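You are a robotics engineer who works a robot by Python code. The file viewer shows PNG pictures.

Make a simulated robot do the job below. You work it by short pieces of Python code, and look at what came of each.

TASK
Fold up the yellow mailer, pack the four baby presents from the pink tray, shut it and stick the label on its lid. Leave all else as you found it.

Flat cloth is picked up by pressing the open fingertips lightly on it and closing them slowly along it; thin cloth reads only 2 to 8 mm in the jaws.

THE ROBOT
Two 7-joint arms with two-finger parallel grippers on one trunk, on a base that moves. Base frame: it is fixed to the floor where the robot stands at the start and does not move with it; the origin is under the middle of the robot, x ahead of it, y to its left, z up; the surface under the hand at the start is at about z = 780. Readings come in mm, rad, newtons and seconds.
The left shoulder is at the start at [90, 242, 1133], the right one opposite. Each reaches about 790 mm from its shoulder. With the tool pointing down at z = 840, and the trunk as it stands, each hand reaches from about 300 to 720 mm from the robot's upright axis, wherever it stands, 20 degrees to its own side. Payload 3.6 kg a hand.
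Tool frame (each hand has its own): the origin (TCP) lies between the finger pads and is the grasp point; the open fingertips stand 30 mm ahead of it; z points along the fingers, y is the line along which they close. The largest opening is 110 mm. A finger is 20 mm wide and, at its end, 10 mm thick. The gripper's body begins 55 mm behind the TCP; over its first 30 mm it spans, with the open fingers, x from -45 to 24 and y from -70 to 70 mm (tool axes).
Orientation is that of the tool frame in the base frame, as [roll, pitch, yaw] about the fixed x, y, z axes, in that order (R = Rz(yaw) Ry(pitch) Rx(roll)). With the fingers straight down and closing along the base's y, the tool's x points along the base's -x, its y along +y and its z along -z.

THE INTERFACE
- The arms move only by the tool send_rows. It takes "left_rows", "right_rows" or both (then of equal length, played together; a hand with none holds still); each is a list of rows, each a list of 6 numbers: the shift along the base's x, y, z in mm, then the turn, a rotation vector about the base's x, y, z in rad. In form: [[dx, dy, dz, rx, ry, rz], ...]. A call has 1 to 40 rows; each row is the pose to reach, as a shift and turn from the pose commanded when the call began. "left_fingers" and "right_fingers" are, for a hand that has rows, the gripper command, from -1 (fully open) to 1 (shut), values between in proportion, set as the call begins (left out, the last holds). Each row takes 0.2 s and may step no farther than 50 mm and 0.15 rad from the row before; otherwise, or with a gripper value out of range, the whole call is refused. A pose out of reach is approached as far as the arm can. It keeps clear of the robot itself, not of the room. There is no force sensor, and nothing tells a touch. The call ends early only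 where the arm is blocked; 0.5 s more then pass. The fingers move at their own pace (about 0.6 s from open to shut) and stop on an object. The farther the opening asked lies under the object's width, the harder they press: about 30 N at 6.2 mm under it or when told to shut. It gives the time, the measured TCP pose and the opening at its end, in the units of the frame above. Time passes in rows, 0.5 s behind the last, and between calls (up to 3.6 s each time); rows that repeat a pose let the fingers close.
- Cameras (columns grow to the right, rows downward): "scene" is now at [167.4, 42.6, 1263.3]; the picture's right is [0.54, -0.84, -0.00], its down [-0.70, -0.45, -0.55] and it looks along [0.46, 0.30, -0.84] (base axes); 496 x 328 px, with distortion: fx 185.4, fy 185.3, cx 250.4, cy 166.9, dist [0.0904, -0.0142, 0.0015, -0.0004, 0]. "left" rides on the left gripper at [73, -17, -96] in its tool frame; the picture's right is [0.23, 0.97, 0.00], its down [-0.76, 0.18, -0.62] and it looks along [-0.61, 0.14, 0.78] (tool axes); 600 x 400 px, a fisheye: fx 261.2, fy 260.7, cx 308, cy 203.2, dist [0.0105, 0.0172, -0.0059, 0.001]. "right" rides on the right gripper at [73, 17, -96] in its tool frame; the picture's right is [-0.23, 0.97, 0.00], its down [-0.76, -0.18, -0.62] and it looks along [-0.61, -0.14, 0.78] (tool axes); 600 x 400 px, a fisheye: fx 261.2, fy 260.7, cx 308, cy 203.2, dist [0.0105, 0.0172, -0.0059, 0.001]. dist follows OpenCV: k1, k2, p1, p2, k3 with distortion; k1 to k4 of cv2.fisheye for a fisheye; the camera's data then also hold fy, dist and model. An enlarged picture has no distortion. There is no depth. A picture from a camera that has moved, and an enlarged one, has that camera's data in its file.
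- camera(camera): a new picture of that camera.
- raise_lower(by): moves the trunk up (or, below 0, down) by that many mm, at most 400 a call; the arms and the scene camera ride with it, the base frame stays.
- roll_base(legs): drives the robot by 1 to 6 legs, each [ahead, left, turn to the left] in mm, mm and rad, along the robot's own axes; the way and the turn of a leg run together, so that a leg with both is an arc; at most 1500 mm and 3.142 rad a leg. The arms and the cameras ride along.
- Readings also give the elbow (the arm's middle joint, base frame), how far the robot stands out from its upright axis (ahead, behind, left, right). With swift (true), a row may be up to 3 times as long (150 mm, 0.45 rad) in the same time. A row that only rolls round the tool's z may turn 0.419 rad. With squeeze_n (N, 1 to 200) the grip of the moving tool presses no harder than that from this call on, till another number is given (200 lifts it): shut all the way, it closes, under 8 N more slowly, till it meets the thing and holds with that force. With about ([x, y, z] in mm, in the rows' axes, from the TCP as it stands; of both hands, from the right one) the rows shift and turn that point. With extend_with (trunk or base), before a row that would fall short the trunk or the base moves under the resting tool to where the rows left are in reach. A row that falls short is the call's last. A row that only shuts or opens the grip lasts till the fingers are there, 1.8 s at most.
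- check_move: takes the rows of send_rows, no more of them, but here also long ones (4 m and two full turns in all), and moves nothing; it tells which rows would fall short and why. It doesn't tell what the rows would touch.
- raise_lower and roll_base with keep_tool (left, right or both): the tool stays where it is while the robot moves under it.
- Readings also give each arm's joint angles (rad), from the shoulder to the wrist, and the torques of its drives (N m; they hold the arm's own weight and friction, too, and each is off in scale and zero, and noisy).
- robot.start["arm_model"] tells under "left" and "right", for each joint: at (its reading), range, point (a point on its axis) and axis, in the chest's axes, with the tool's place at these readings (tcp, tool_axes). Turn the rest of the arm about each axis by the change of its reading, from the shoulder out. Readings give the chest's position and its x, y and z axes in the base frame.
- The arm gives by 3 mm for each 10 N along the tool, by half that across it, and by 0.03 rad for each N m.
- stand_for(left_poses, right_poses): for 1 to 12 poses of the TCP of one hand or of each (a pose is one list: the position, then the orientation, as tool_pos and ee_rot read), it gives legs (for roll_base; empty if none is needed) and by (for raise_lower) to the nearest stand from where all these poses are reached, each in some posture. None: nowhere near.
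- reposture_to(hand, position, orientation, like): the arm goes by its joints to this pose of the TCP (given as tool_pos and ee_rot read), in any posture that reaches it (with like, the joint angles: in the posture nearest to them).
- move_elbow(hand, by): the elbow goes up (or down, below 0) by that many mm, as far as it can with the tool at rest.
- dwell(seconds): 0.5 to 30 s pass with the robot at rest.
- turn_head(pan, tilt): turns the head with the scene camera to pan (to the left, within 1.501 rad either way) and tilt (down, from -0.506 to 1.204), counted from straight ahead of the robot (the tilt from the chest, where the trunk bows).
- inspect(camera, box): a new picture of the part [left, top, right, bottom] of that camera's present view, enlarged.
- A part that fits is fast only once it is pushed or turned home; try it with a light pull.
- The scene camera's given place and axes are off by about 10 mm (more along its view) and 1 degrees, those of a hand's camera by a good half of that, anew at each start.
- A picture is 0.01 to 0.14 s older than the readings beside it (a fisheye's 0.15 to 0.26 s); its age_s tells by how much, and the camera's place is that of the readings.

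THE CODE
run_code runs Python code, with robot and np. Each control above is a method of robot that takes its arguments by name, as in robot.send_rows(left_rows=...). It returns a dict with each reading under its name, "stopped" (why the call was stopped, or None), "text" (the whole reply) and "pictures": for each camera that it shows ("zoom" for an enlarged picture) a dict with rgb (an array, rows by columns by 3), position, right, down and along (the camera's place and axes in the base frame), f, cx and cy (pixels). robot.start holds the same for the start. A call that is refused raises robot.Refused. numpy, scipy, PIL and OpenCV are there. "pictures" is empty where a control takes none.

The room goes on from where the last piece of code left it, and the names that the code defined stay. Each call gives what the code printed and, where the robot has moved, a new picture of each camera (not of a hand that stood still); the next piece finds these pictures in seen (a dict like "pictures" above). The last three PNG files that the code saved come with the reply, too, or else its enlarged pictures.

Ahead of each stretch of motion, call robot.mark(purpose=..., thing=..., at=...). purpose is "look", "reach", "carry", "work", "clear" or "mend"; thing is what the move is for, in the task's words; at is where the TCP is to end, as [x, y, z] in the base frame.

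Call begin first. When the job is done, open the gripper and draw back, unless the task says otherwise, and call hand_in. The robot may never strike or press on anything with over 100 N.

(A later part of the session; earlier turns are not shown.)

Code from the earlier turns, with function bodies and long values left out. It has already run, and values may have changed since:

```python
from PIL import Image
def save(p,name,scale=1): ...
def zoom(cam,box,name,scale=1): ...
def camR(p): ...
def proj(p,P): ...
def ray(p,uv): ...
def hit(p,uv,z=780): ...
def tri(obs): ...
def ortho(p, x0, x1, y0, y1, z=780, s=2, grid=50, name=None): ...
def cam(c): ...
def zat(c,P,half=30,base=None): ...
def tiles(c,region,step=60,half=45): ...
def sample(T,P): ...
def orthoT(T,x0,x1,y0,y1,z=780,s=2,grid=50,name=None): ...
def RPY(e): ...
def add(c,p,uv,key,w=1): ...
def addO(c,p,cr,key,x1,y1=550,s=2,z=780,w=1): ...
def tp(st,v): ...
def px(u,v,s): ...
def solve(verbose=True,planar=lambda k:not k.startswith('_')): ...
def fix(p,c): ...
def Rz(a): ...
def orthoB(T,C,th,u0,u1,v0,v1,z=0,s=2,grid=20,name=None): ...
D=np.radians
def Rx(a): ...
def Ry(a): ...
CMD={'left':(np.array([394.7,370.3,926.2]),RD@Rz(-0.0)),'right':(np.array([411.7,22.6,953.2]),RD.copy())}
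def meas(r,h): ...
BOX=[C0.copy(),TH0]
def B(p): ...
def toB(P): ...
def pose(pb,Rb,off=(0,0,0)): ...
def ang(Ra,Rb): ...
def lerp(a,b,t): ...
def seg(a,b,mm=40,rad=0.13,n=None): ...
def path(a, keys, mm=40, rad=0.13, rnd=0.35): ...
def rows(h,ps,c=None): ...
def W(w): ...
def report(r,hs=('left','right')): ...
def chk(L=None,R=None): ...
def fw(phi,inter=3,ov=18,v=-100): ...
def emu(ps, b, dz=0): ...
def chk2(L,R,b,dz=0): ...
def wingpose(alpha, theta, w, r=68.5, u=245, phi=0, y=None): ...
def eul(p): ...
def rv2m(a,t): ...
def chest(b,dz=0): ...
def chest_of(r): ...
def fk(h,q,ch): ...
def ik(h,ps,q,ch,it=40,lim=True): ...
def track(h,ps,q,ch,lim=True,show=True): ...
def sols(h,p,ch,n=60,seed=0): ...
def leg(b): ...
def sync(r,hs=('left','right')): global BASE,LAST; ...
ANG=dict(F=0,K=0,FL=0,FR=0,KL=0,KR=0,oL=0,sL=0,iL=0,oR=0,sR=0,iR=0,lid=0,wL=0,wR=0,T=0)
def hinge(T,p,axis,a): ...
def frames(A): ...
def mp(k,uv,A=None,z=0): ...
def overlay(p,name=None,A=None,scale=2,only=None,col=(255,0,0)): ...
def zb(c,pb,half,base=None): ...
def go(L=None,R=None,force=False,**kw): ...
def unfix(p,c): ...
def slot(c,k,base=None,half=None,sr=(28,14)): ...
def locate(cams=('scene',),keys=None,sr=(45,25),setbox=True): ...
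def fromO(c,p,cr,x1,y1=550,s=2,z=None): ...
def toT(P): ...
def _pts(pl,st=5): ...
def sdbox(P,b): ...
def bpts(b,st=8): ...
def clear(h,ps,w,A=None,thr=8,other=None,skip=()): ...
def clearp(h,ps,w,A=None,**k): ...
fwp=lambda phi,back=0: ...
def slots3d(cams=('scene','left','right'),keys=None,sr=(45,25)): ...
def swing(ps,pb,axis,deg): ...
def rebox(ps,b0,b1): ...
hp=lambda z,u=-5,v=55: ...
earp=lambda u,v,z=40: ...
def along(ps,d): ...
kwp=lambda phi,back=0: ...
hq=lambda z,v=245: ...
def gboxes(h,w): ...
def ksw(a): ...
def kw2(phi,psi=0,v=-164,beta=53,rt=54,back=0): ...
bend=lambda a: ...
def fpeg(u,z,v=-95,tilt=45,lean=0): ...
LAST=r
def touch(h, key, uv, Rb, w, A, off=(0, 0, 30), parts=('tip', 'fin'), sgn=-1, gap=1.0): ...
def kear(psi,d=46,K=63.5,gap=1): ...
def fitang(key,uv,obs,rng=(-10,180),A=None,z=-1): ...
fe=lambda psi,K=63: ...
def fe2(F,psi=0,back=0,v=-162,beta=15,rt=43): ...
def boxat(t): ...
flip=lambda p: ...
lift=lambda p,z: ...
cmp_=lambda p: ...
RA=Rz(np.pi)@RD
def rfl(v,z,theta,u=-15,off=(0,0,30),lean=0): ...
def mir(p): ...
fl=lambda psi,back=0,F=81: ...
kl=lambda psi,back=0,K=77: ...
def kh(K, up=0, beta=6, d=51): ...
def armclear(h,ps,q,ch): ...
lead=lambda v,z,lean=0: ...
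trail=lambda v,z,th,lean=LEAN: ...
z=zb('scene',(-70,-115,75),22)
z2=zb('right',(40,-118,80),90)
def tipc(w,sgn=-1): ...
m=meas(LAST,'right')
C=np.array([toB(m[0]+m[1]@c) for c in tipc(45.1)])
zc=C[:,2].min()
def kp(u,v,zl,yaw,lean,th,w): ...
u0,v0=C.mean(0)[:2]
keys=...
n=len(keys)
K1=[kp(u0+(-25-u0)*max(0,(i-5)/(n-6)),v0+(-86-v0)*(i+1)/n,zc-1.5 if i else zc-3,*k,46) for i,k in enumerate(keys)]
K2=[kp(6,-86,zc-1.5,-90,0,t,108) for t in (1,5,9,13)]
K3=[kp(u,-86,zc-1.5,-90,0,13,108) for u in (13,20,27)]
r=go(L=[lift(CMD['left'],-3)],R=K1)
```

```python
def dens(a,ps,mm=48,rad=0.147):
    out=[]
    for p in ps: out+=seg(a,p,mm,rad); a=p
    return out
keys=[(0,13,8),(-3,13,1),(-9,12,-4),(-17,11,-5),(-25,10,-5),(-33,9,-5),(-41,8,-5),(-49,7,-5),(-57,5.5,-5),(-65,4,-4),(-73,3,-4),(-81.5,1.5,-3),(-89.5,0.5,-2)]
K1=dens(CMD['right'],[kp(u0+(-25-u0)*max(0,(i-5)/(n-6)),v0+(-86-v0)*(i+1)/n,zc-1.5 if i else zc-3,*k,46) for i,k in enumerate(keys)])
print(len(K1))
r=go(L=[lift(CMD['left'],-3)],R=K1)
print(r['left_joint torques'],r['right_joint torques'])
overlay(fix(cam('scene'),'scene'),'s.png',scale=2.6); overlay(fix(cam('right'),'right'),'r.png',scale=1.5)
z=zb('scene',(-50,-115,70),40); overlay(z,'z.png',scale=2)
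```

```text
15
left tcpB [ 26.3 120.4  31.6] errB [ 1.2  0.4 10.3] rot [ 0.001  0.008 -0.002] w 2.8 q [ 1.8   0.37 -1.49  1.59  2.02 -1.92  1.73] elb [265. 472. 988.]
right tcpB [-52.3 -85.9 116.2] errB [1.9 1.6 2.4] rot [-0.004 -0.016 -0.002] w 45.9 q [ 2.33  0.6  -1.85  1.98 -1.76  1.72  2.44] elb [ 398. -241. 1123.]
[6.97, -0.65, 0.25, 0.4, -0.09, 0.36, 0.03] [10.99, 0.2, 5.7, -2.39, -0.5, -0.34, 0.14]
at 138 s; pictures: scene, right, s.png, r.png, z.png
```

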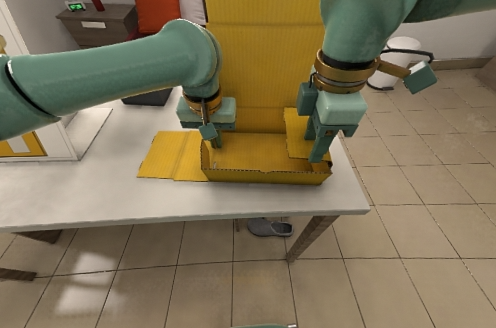

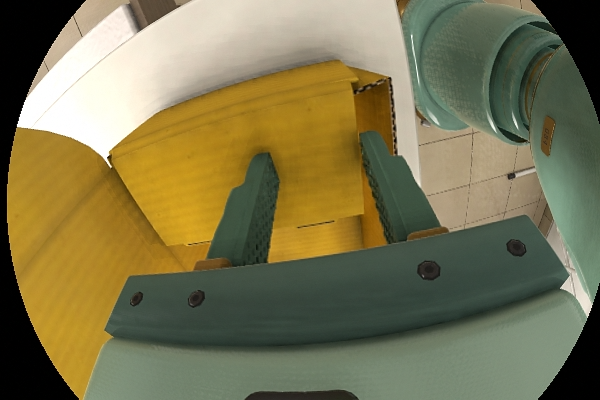

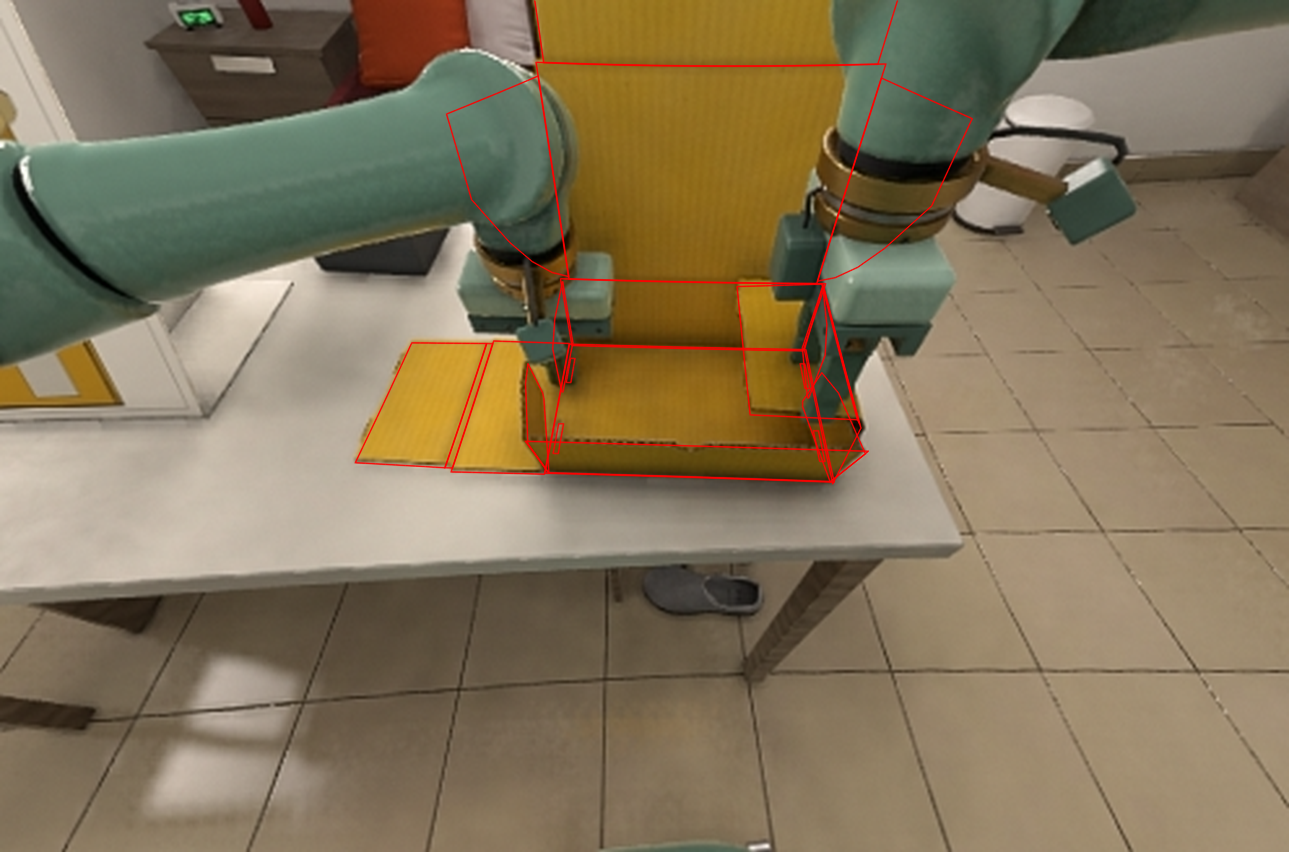

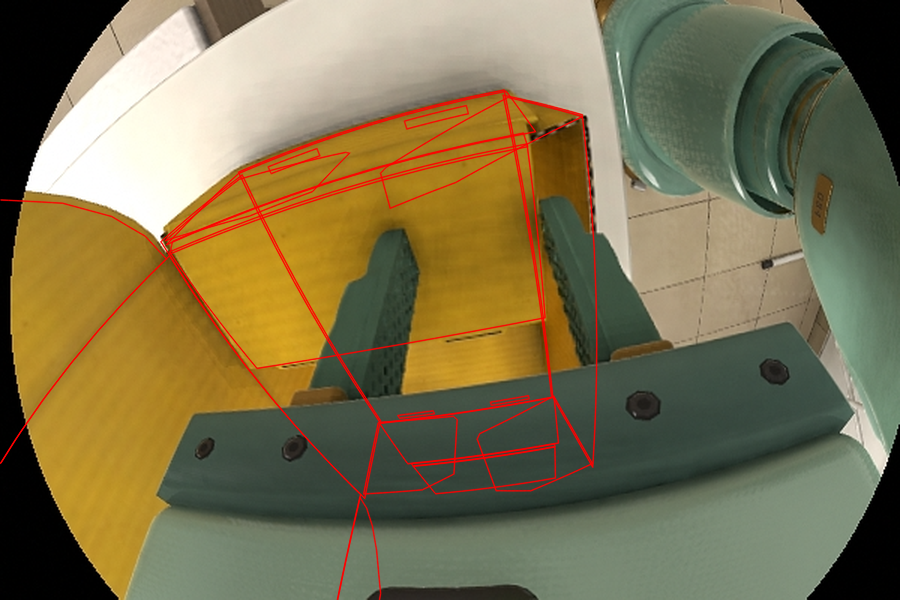

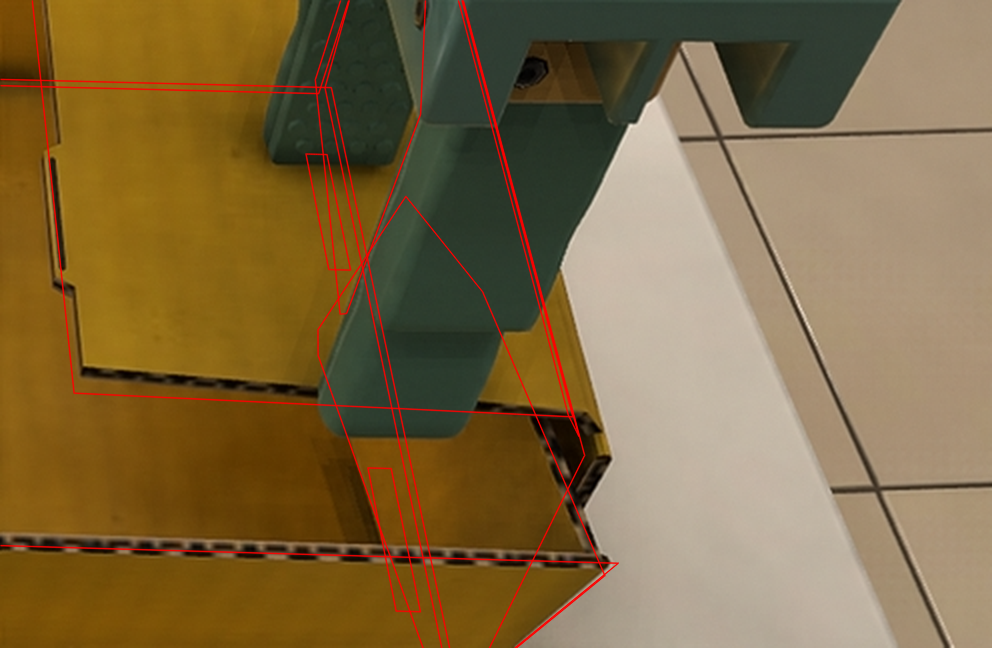

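```python
r=go(R=[kp(6,-86,zc-1,-90,0,-1,108)],rw=108,quiet=True)
r=go(R=dens(CMD['right'],K2[1:]+K3))
print(r['left_joint torques'],r['right_joint torques'])
ANG.update(F=87,oR=90,FR=90,KR=90,sR=30,iR=60)
overlay(fix(cam('scene'),'scene'),'s.png',scale=2.6); overlay(fix(cam('right'),'right'),'r.png',scale=1.5)
z=zb('right',(-70,-120,75),70); overlay(z,'z.png',scale=1.3)
```

```text
right tcpB [-38.4 -85.2 101.2] errB [1.3 2.3 1.5] rot [ 0.001 -0.004 -0.002] w 108.1 q [ 2.34  0.62 -1.89  2.13 -2.    1.59  2.66] elb [ 398. -247. 1125.]
[6.92, -0.58, -0.13, 0.26, -0.1, 0.07, -0.16] [11.78, -0.07, 6.68, -2.53, -0.43, -0.2, 0.02]
at 140 s; pictures: scene, right, s.png, r.png, z.png
```

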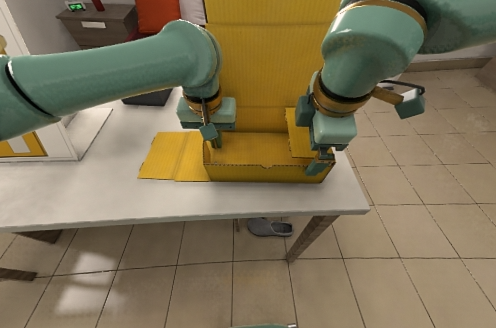

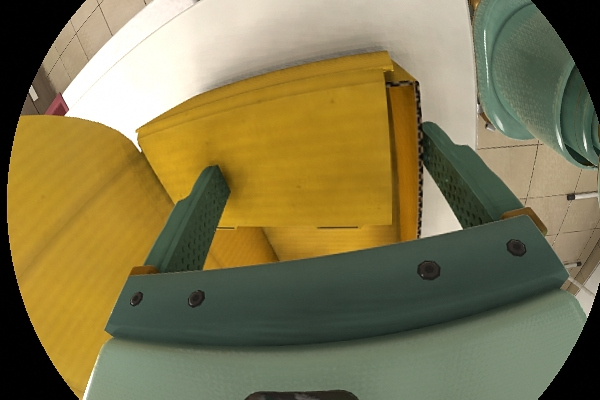

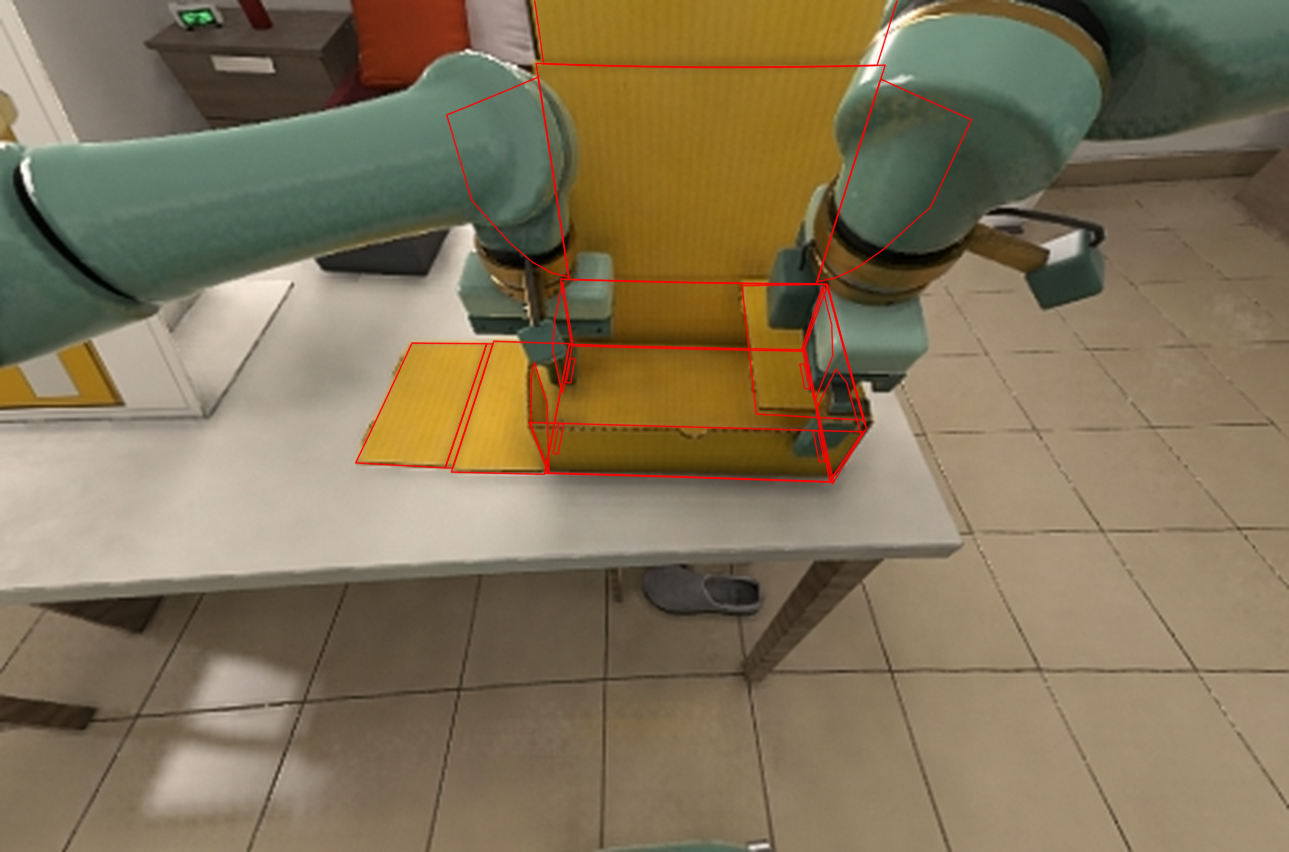

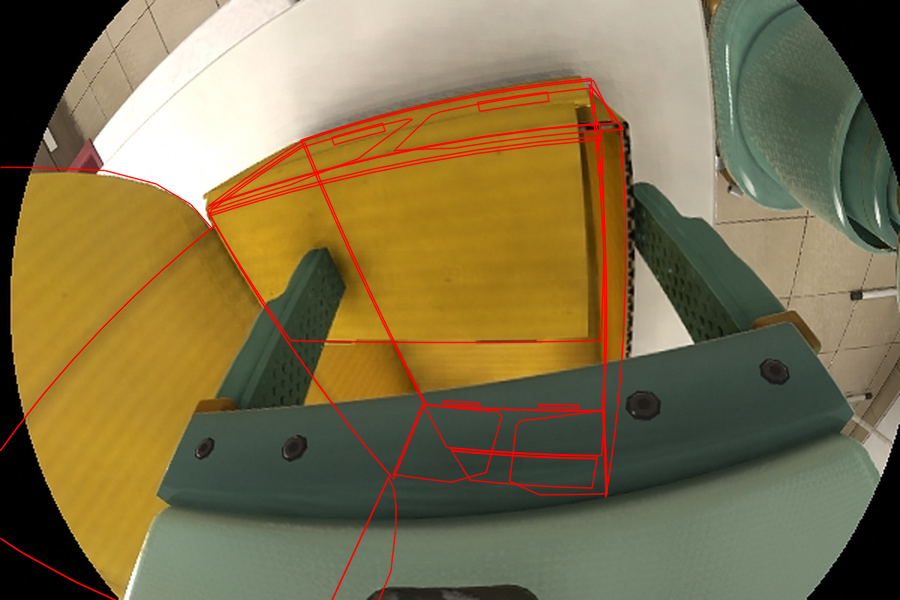

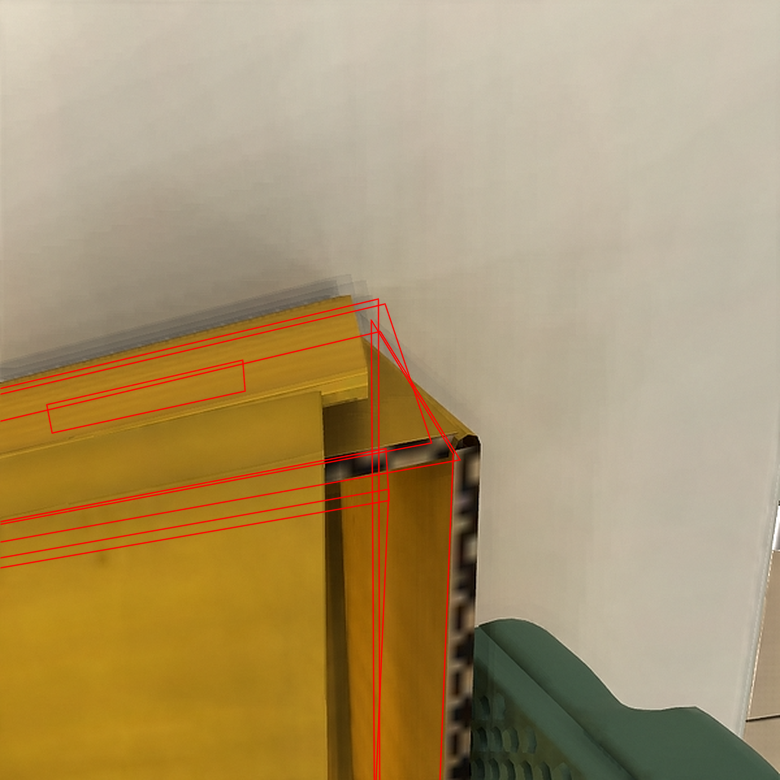

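```python
def hb(p,u,v,sc,zb_): return toB(hit(p,px(u,v,sc),BOX[0][2]+zb_)[0] if np.ndim(hit(p,px(u,v,sc),BOX[0][2]+zb_))>1 else hit(p,px(u,v,sc),BOX[0][2]+zb_)).round(1)
print('outer bottom front',hb(z,350,296,1.3,-1))
print('outer top front',hb(z,366,398,1.3,78))
print('front wall top corner',hb(z,468,441,1.3,76))
print('i crease front',hb(z,322,440,1.3,84))
z1=zb('right',(70,-120,60),70); overlay(z1,'z1.png',scale=1.3)
z2=zb('scene',(0,120,0),60); overlay(z2,'z2.png',scale=2)
z3=zb('scene',(-79,-100,30),40); overlay(z3,'z3.png',scale=2)
```

```text
outer bottom front [ -75.  -124.1   -1. ]
outer top front [ -74.3 -126.9   78. ]
front wall top corner [ -83.4 -121.    76. ]
i crease front [ -70.3 -125.6   84. ]
at 140 s; pictures: z1.png, z2.png, z3.png
```

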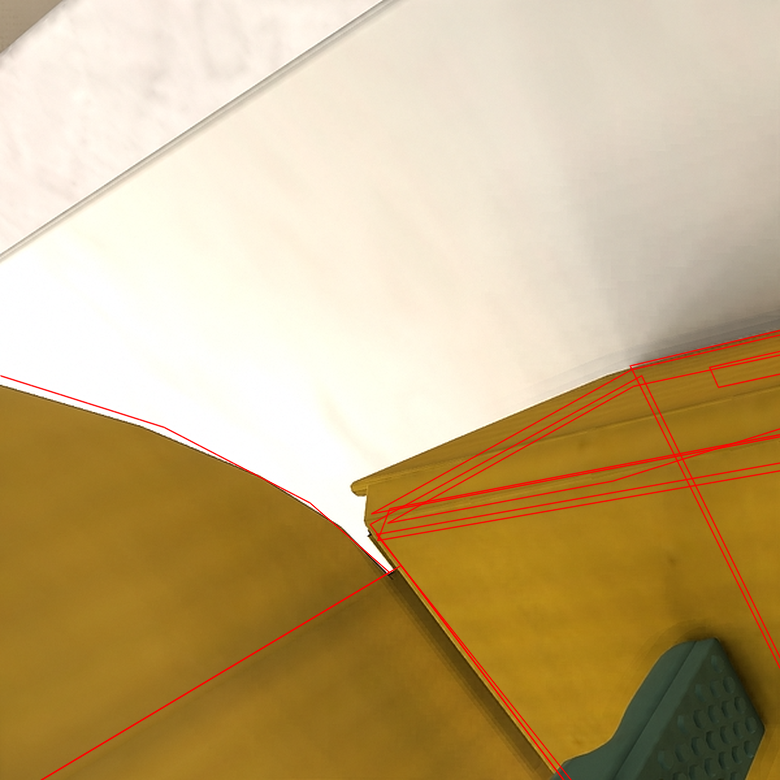

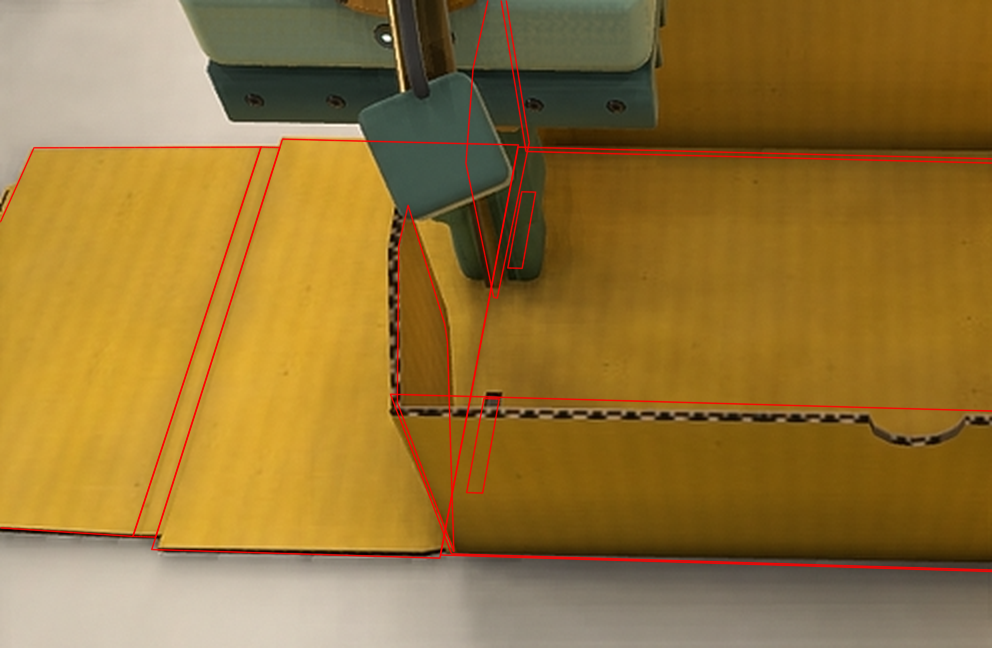

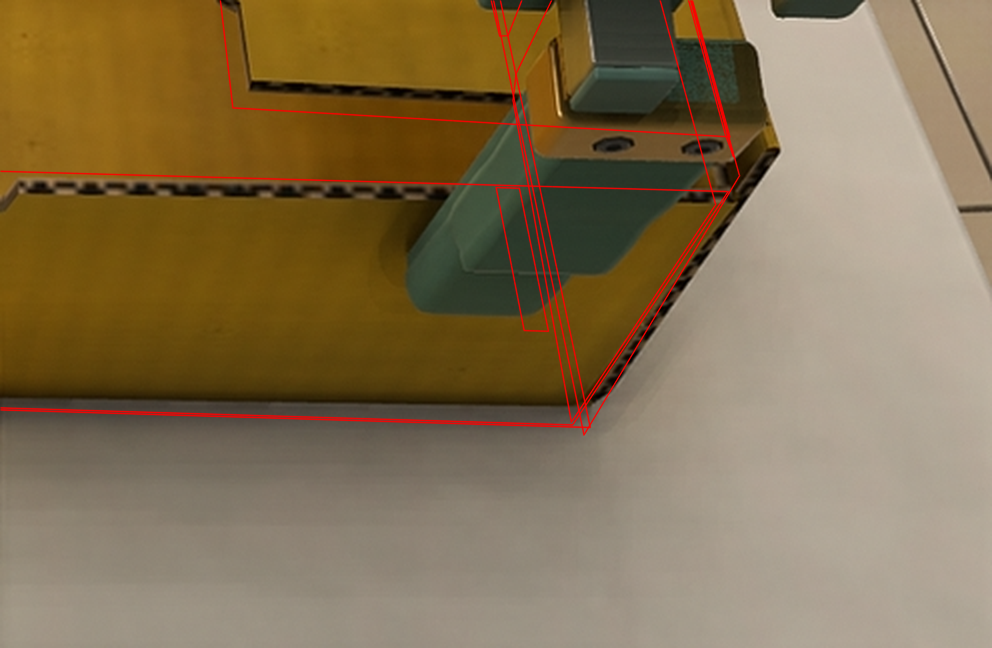

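```python
c0=B((28,125,0)); dth=D(0.8); BOX[:]=[c0+Rz(dth)@(BOX[0]-c0),BOX[1]+dth]
def kt(v,z,th,u=-83.0,w=108):
    # trailing pad's tip edge at (u,v,z), finger centre v
    return cmp_(pose([u,v,z],Rz(D(-90))@Rx(D(th))@RA,(0,w/2,31)))
m=meas(LAST,'right'); print(toB(m[0]+m[1]@np.array([0,54,31])))
K4=dens(CMD['right'],[kt(-87,58,12,-83.5),kt(-88,58,8),kt(-90,58,4),kt(-91,57,0),kt(-92,49,0)])
robot.mark(purpose='work',thing='yellow mailer: roll the right inner wall in',at=K4[-1][0].round().tolist())
r=go(R=K4)
print(r['left_joint torques'],r['right_joint torques'])
ANG.update(F=87,oR=90,FR=90,KR=90,sR=65,iR=75)
overlay(fix(cam('scene'),'scene'),'s.png',scale=2.6); overlay(fix(cam('right'),'right'),'r.png',scale=1.5)
z=zb('right',(-70,-120,75),70); overlay(z,'z.png',scale=1.3)
```

```text
[-86.82521901 -83.43437734  58.71921823]
right tcpB [-28.5 -90.8  79.5] errB [2.8 2.7 0.5] rot [-0.004 -0.005  0.006] w 108.0 q [ 2.26  0.61 -1.9   1.94 -1.83  1.62  2.42] elb [ 406. -243. 1106.]
[6.26, -1.08, -0.18, -0.31, -0.2, -0.07, -0.27] [11.75, 0.76, 5.75, -2.38, -0.16, 0.26, 0.24]
at 142 s; pictures: scene, right, s.png, r.png, z.png
```

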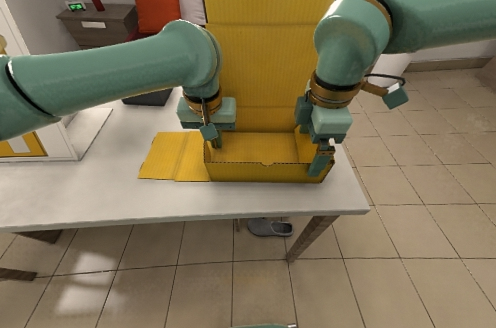

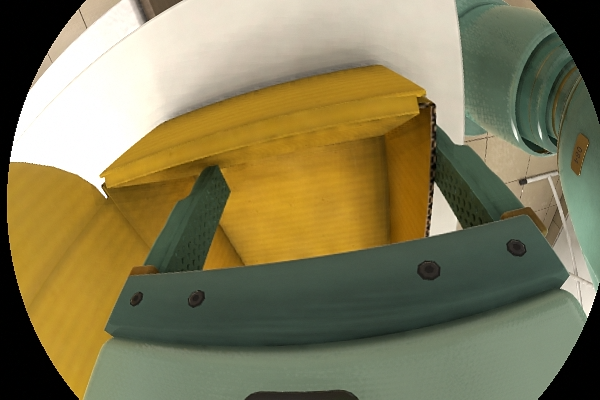

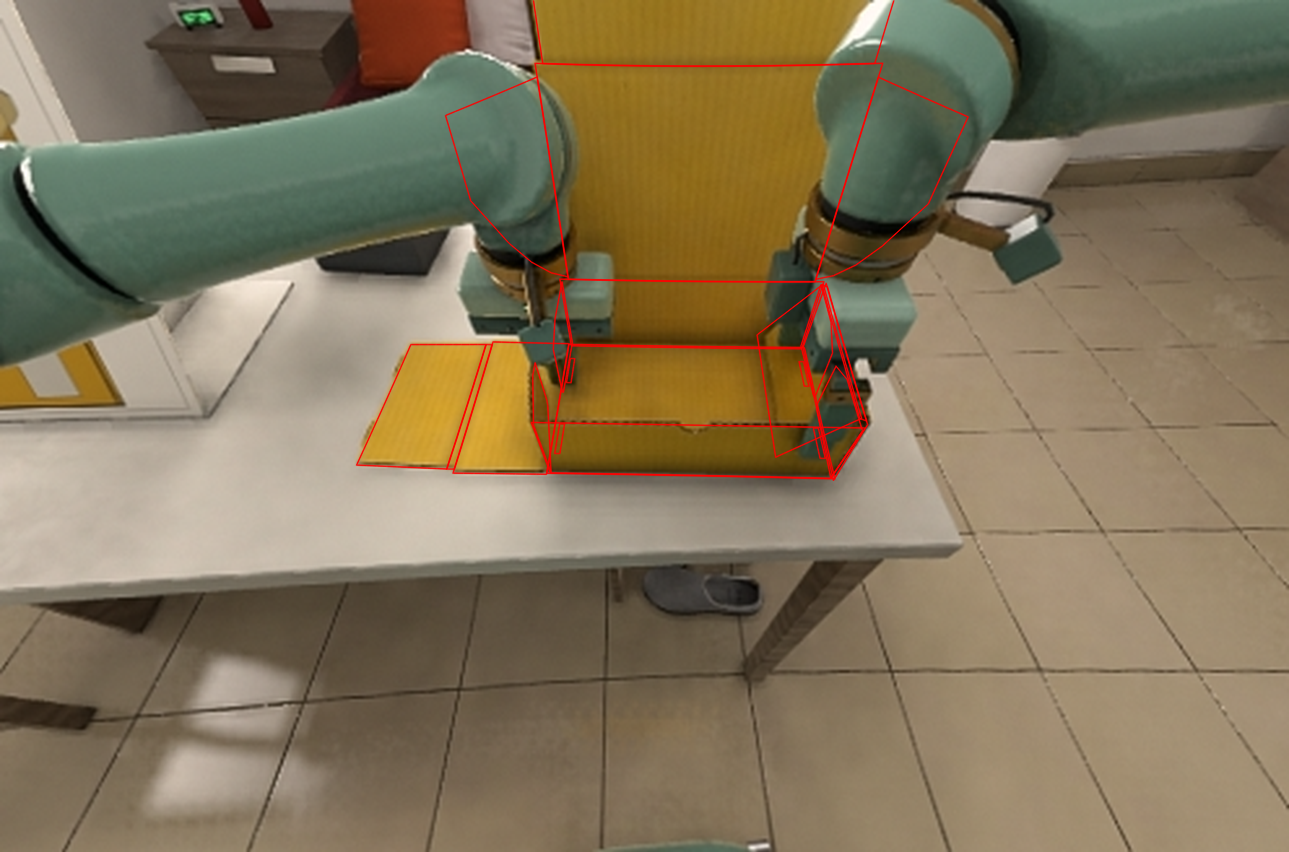

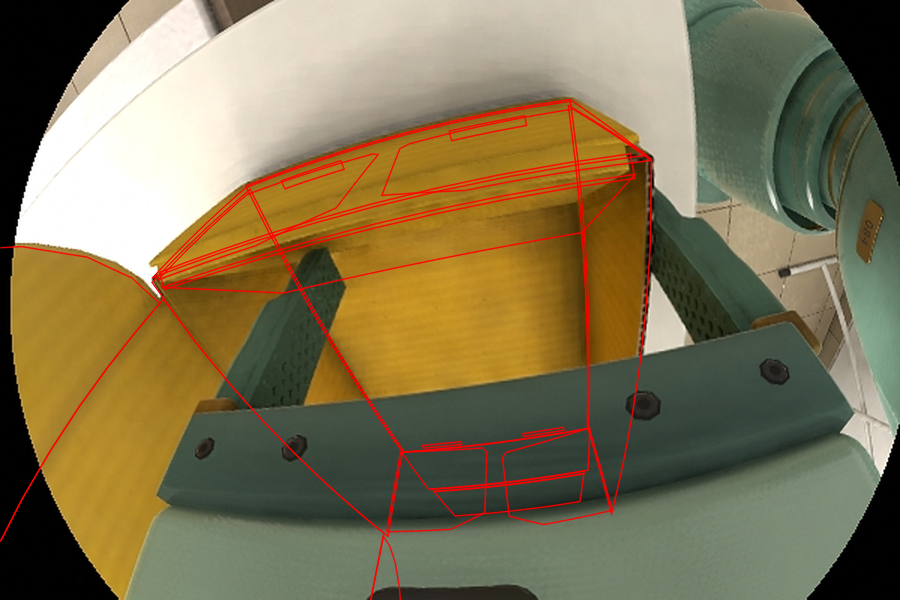

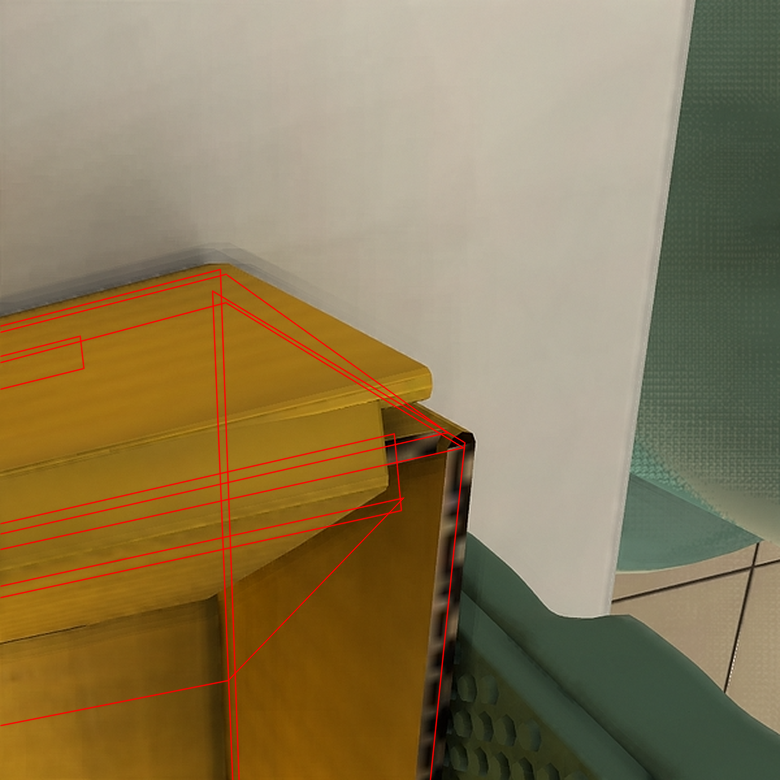

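```python
K5=[kt(-96,39,0,-83.5),kt(-100,31,0,-83.5),kt(-104,26,0,-83.5),kt(-107,23,0,-83.5),kt(-108.5,20,0,-83.5)]
robot.mark(purpose='work',thing='yellow mailer: press the right inner wall home',at=K5[-1][0].round().tolist())
r=go(R=K5)
print(r['text'])
ANG.update(sR=90,iR=90)
overlay(fix(cam('left'),'left'),'l.png',scale=1.5)
z=zb('right',(-70,-120,75),90); overlay(z,'z.png',scale=1.3)
z1=zb('left',(10,-117,10),70); Image.fromarray(z1['rgb']).resize((900,900),Image.LANCZOS).save('z1.png')
```

```text
right tcpB [ -28.8 -106.7   53.1] errB [3.  3.3 3.1] rot [-0.006 -0.015  0.02 ] w 108.1 q [ 2.22  0.65 -1.94  1.97 -1.88  1.58  2.42] elb [ 405. -256. 1092.]
clock: 143.3
left_tool_pos: [472.2, 255.1, 813.4]
left_ee_rot: [-3.139, 0.091, -2.981]
left_width: 2.8
left_joint angles: [1.803, 0.372, -1.491, 1.585, 2.018, -1.918, 1.737]
left_joint torques: [6.44, 0.24, -0.29, -0.25, -0.16, -0.22, -0.2]
left_elbow: [265.9, 468.4, 990.5]
right_tool_pos: [455.3, 22.1, 834.8]
right_ee_rot: [-3.127, -0.006, -1.384]
right_width: 108.1
right_joint angles: [2.215, 0.651, -1.936, 1.97, -1.885, 1.578, 2.423]
right_joint torques: [10.07, 2.22, 2.96, -2.16, -0.03, 1.36, 0.65]
right_elbow: [404.6, -256.1, 1091.8]
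right joints allow a turn about the tool's z of: [1.047, -5.411]
trunk travel left (down, up): [-141.0, 622.0]
robot x, y, heading: [-72.1, 46.9, 0.247]
stands out: [623.0, 303.0, 392.0, 478.0]
chest position: [37.8, 74.4, 1025.4]
chest axes: [[0.9167, 0.2321, -0.3253], [-0.2457, 0.9693, -0.0007], [0.3151, 0.0806, 0.9456]]
head pan, tilt: [-0.051, 0.948]
at 143 s; pictures: scene, right, l.png, z.png, z1.png
```

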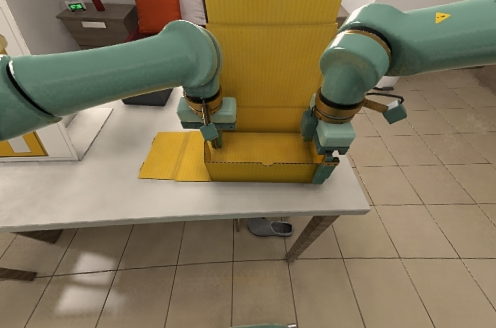

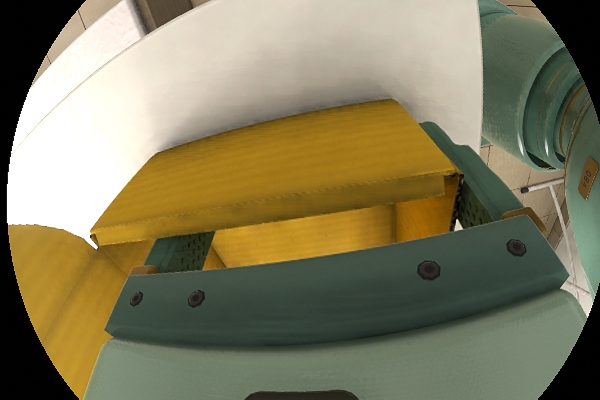

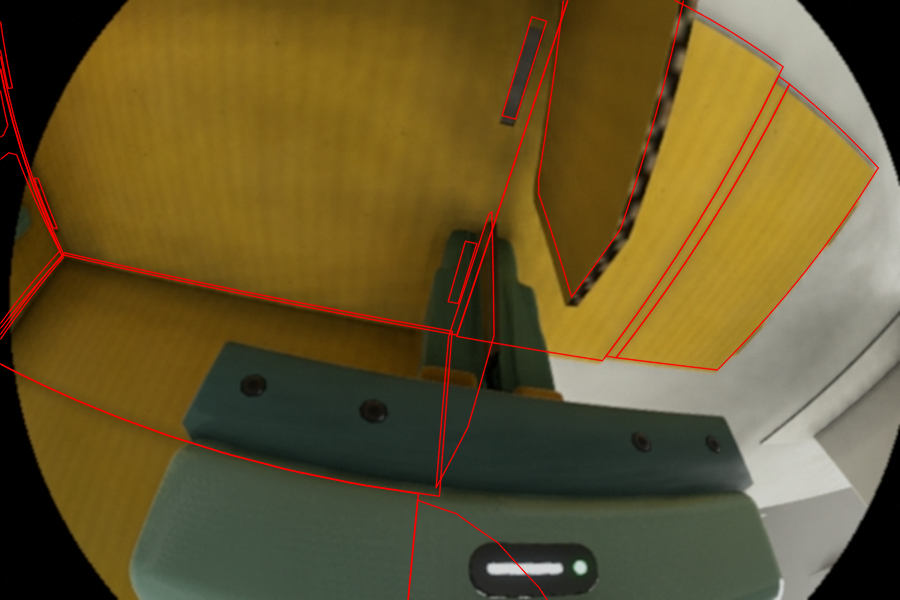

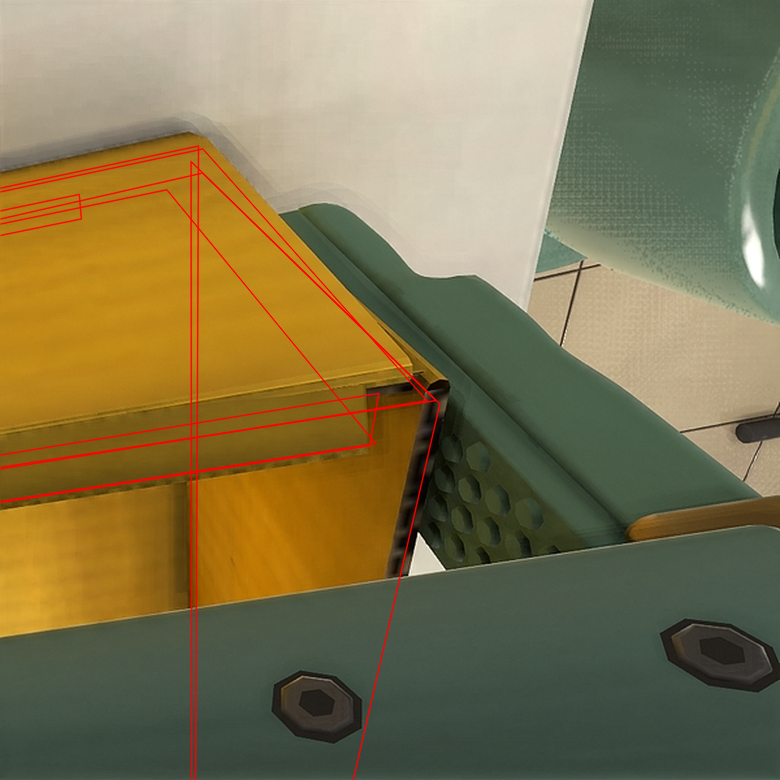

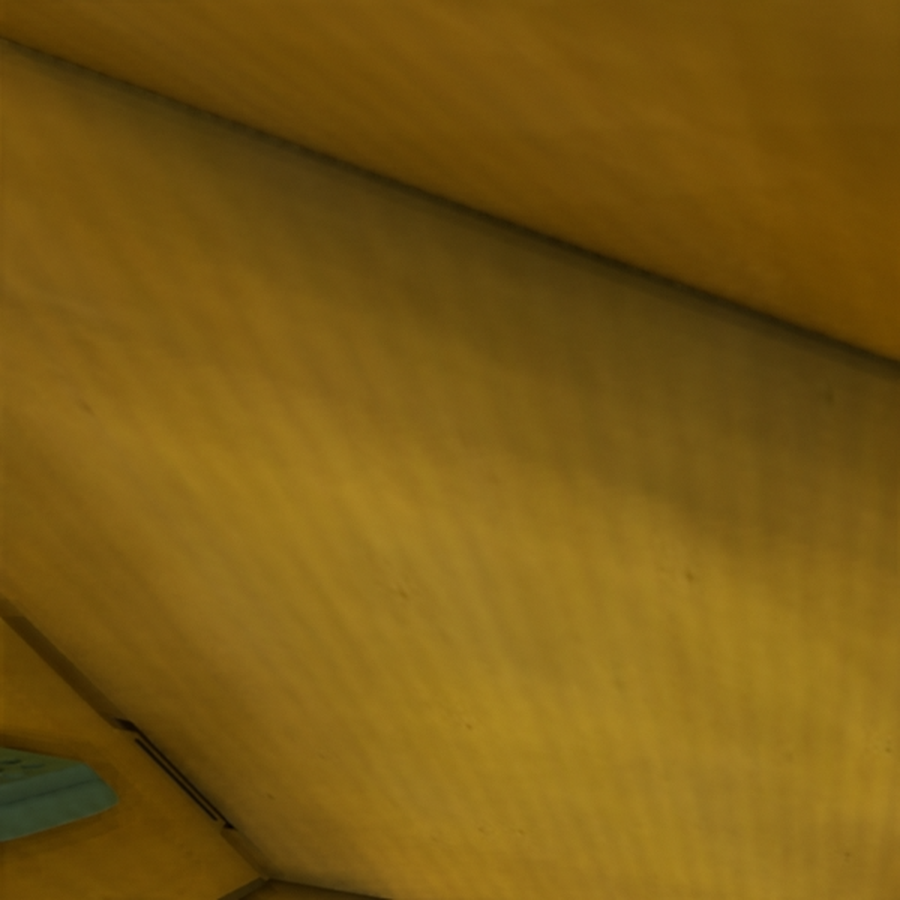

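```python
pl=fix(cam('left'),'left'); print(proj(pl,B((42,-117,0))),proj(pl,B((-42,-117,0))))
u_,v_=proj(pl,B((42,-117,0)))[0]
z1=fix(robot.inspect(camera='left',box=[max(0,int(u_-24)),int(v_-30),int(u_+24),int(v_+30)])['pictures']['zoom'],'left'); print(z1['rgb'].shape)
Image.fromarray(np.clip(z1['rgb']*1.5,0,255).astype(np.uint8)).resize((900,int(900*z1['rgb'].shape[0]/z1['rgb'].shape[1])),Image.LANCZOS).save('z1.png')
overlay(z1,'z2.png',scale=900/z1['rgb'].shape[1])
z=zb('scene',(0,-112,20),40); Image.fromarray(z['rgb']).resize((992,656),Image.LANCZOS).save('z3.png')
```

```text
[[ 29.67784522 135.58629327]] [[ 1.86947204 36.85588388]]
(600, 600, 3)
at 143 s; pictures: z1.png, z2.png, z3.png
```

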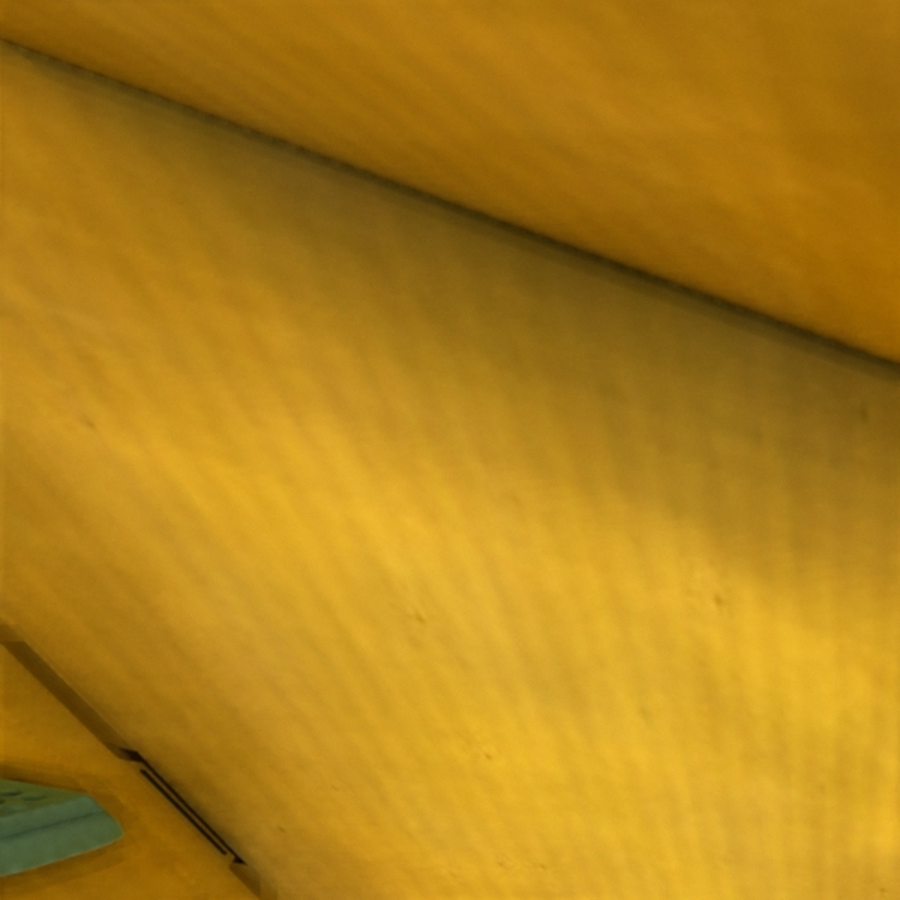

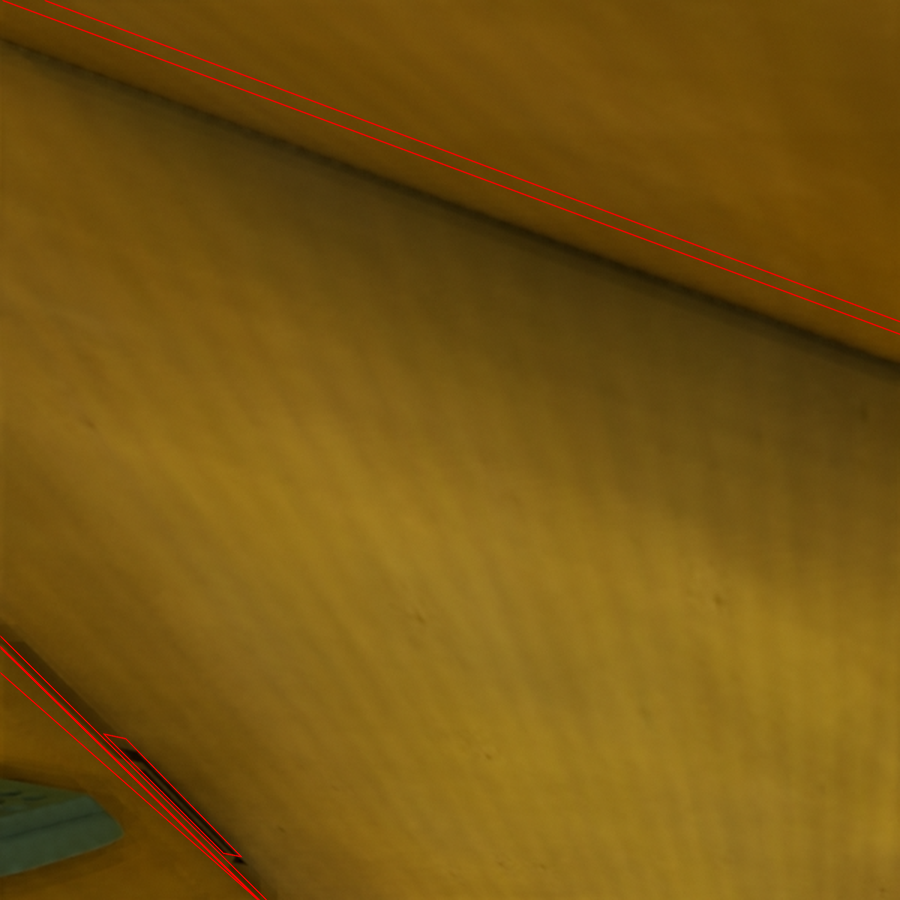

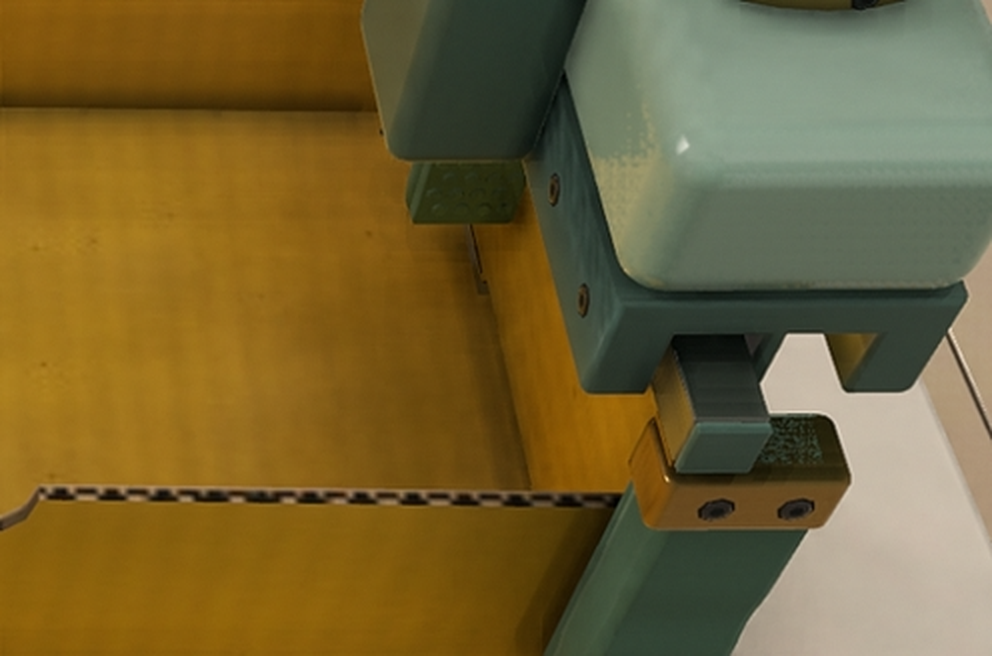

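```python
def crop(p,box,name,k=8,gain=1.0):
    im=Image.fromarray(np.clip(p['rgb']*gain,0,255).astype(np.uint8)).crop(box); im.resize((im.width*k,im.height*k),Image.BICUBIC).save(name)
crop(z1,(60,470,190,600),'c1.png',7,1.8)
z=zb('scene',(30,-116,0),12); Image.fromarray(np.clip(z['rgb']*1.6,0,255).astype(np.uint8)).resize((992,656),Image.LANCZOS).save('z3.png')
zl=zb('scene',(42,286,0),14); Image.fromarray(zl['rgb']).resize((992,656),Image.LANCZOS).save('z4.png')
print(z1['f'],z1['cx'],z1['cy'],toB(z1['position']))
```

```text
311.0 666.9 666.9 [-58.68046076  98.20635926 124.09518404]
at 143 s; pictures: c1.png, z3.png, z4.png
```

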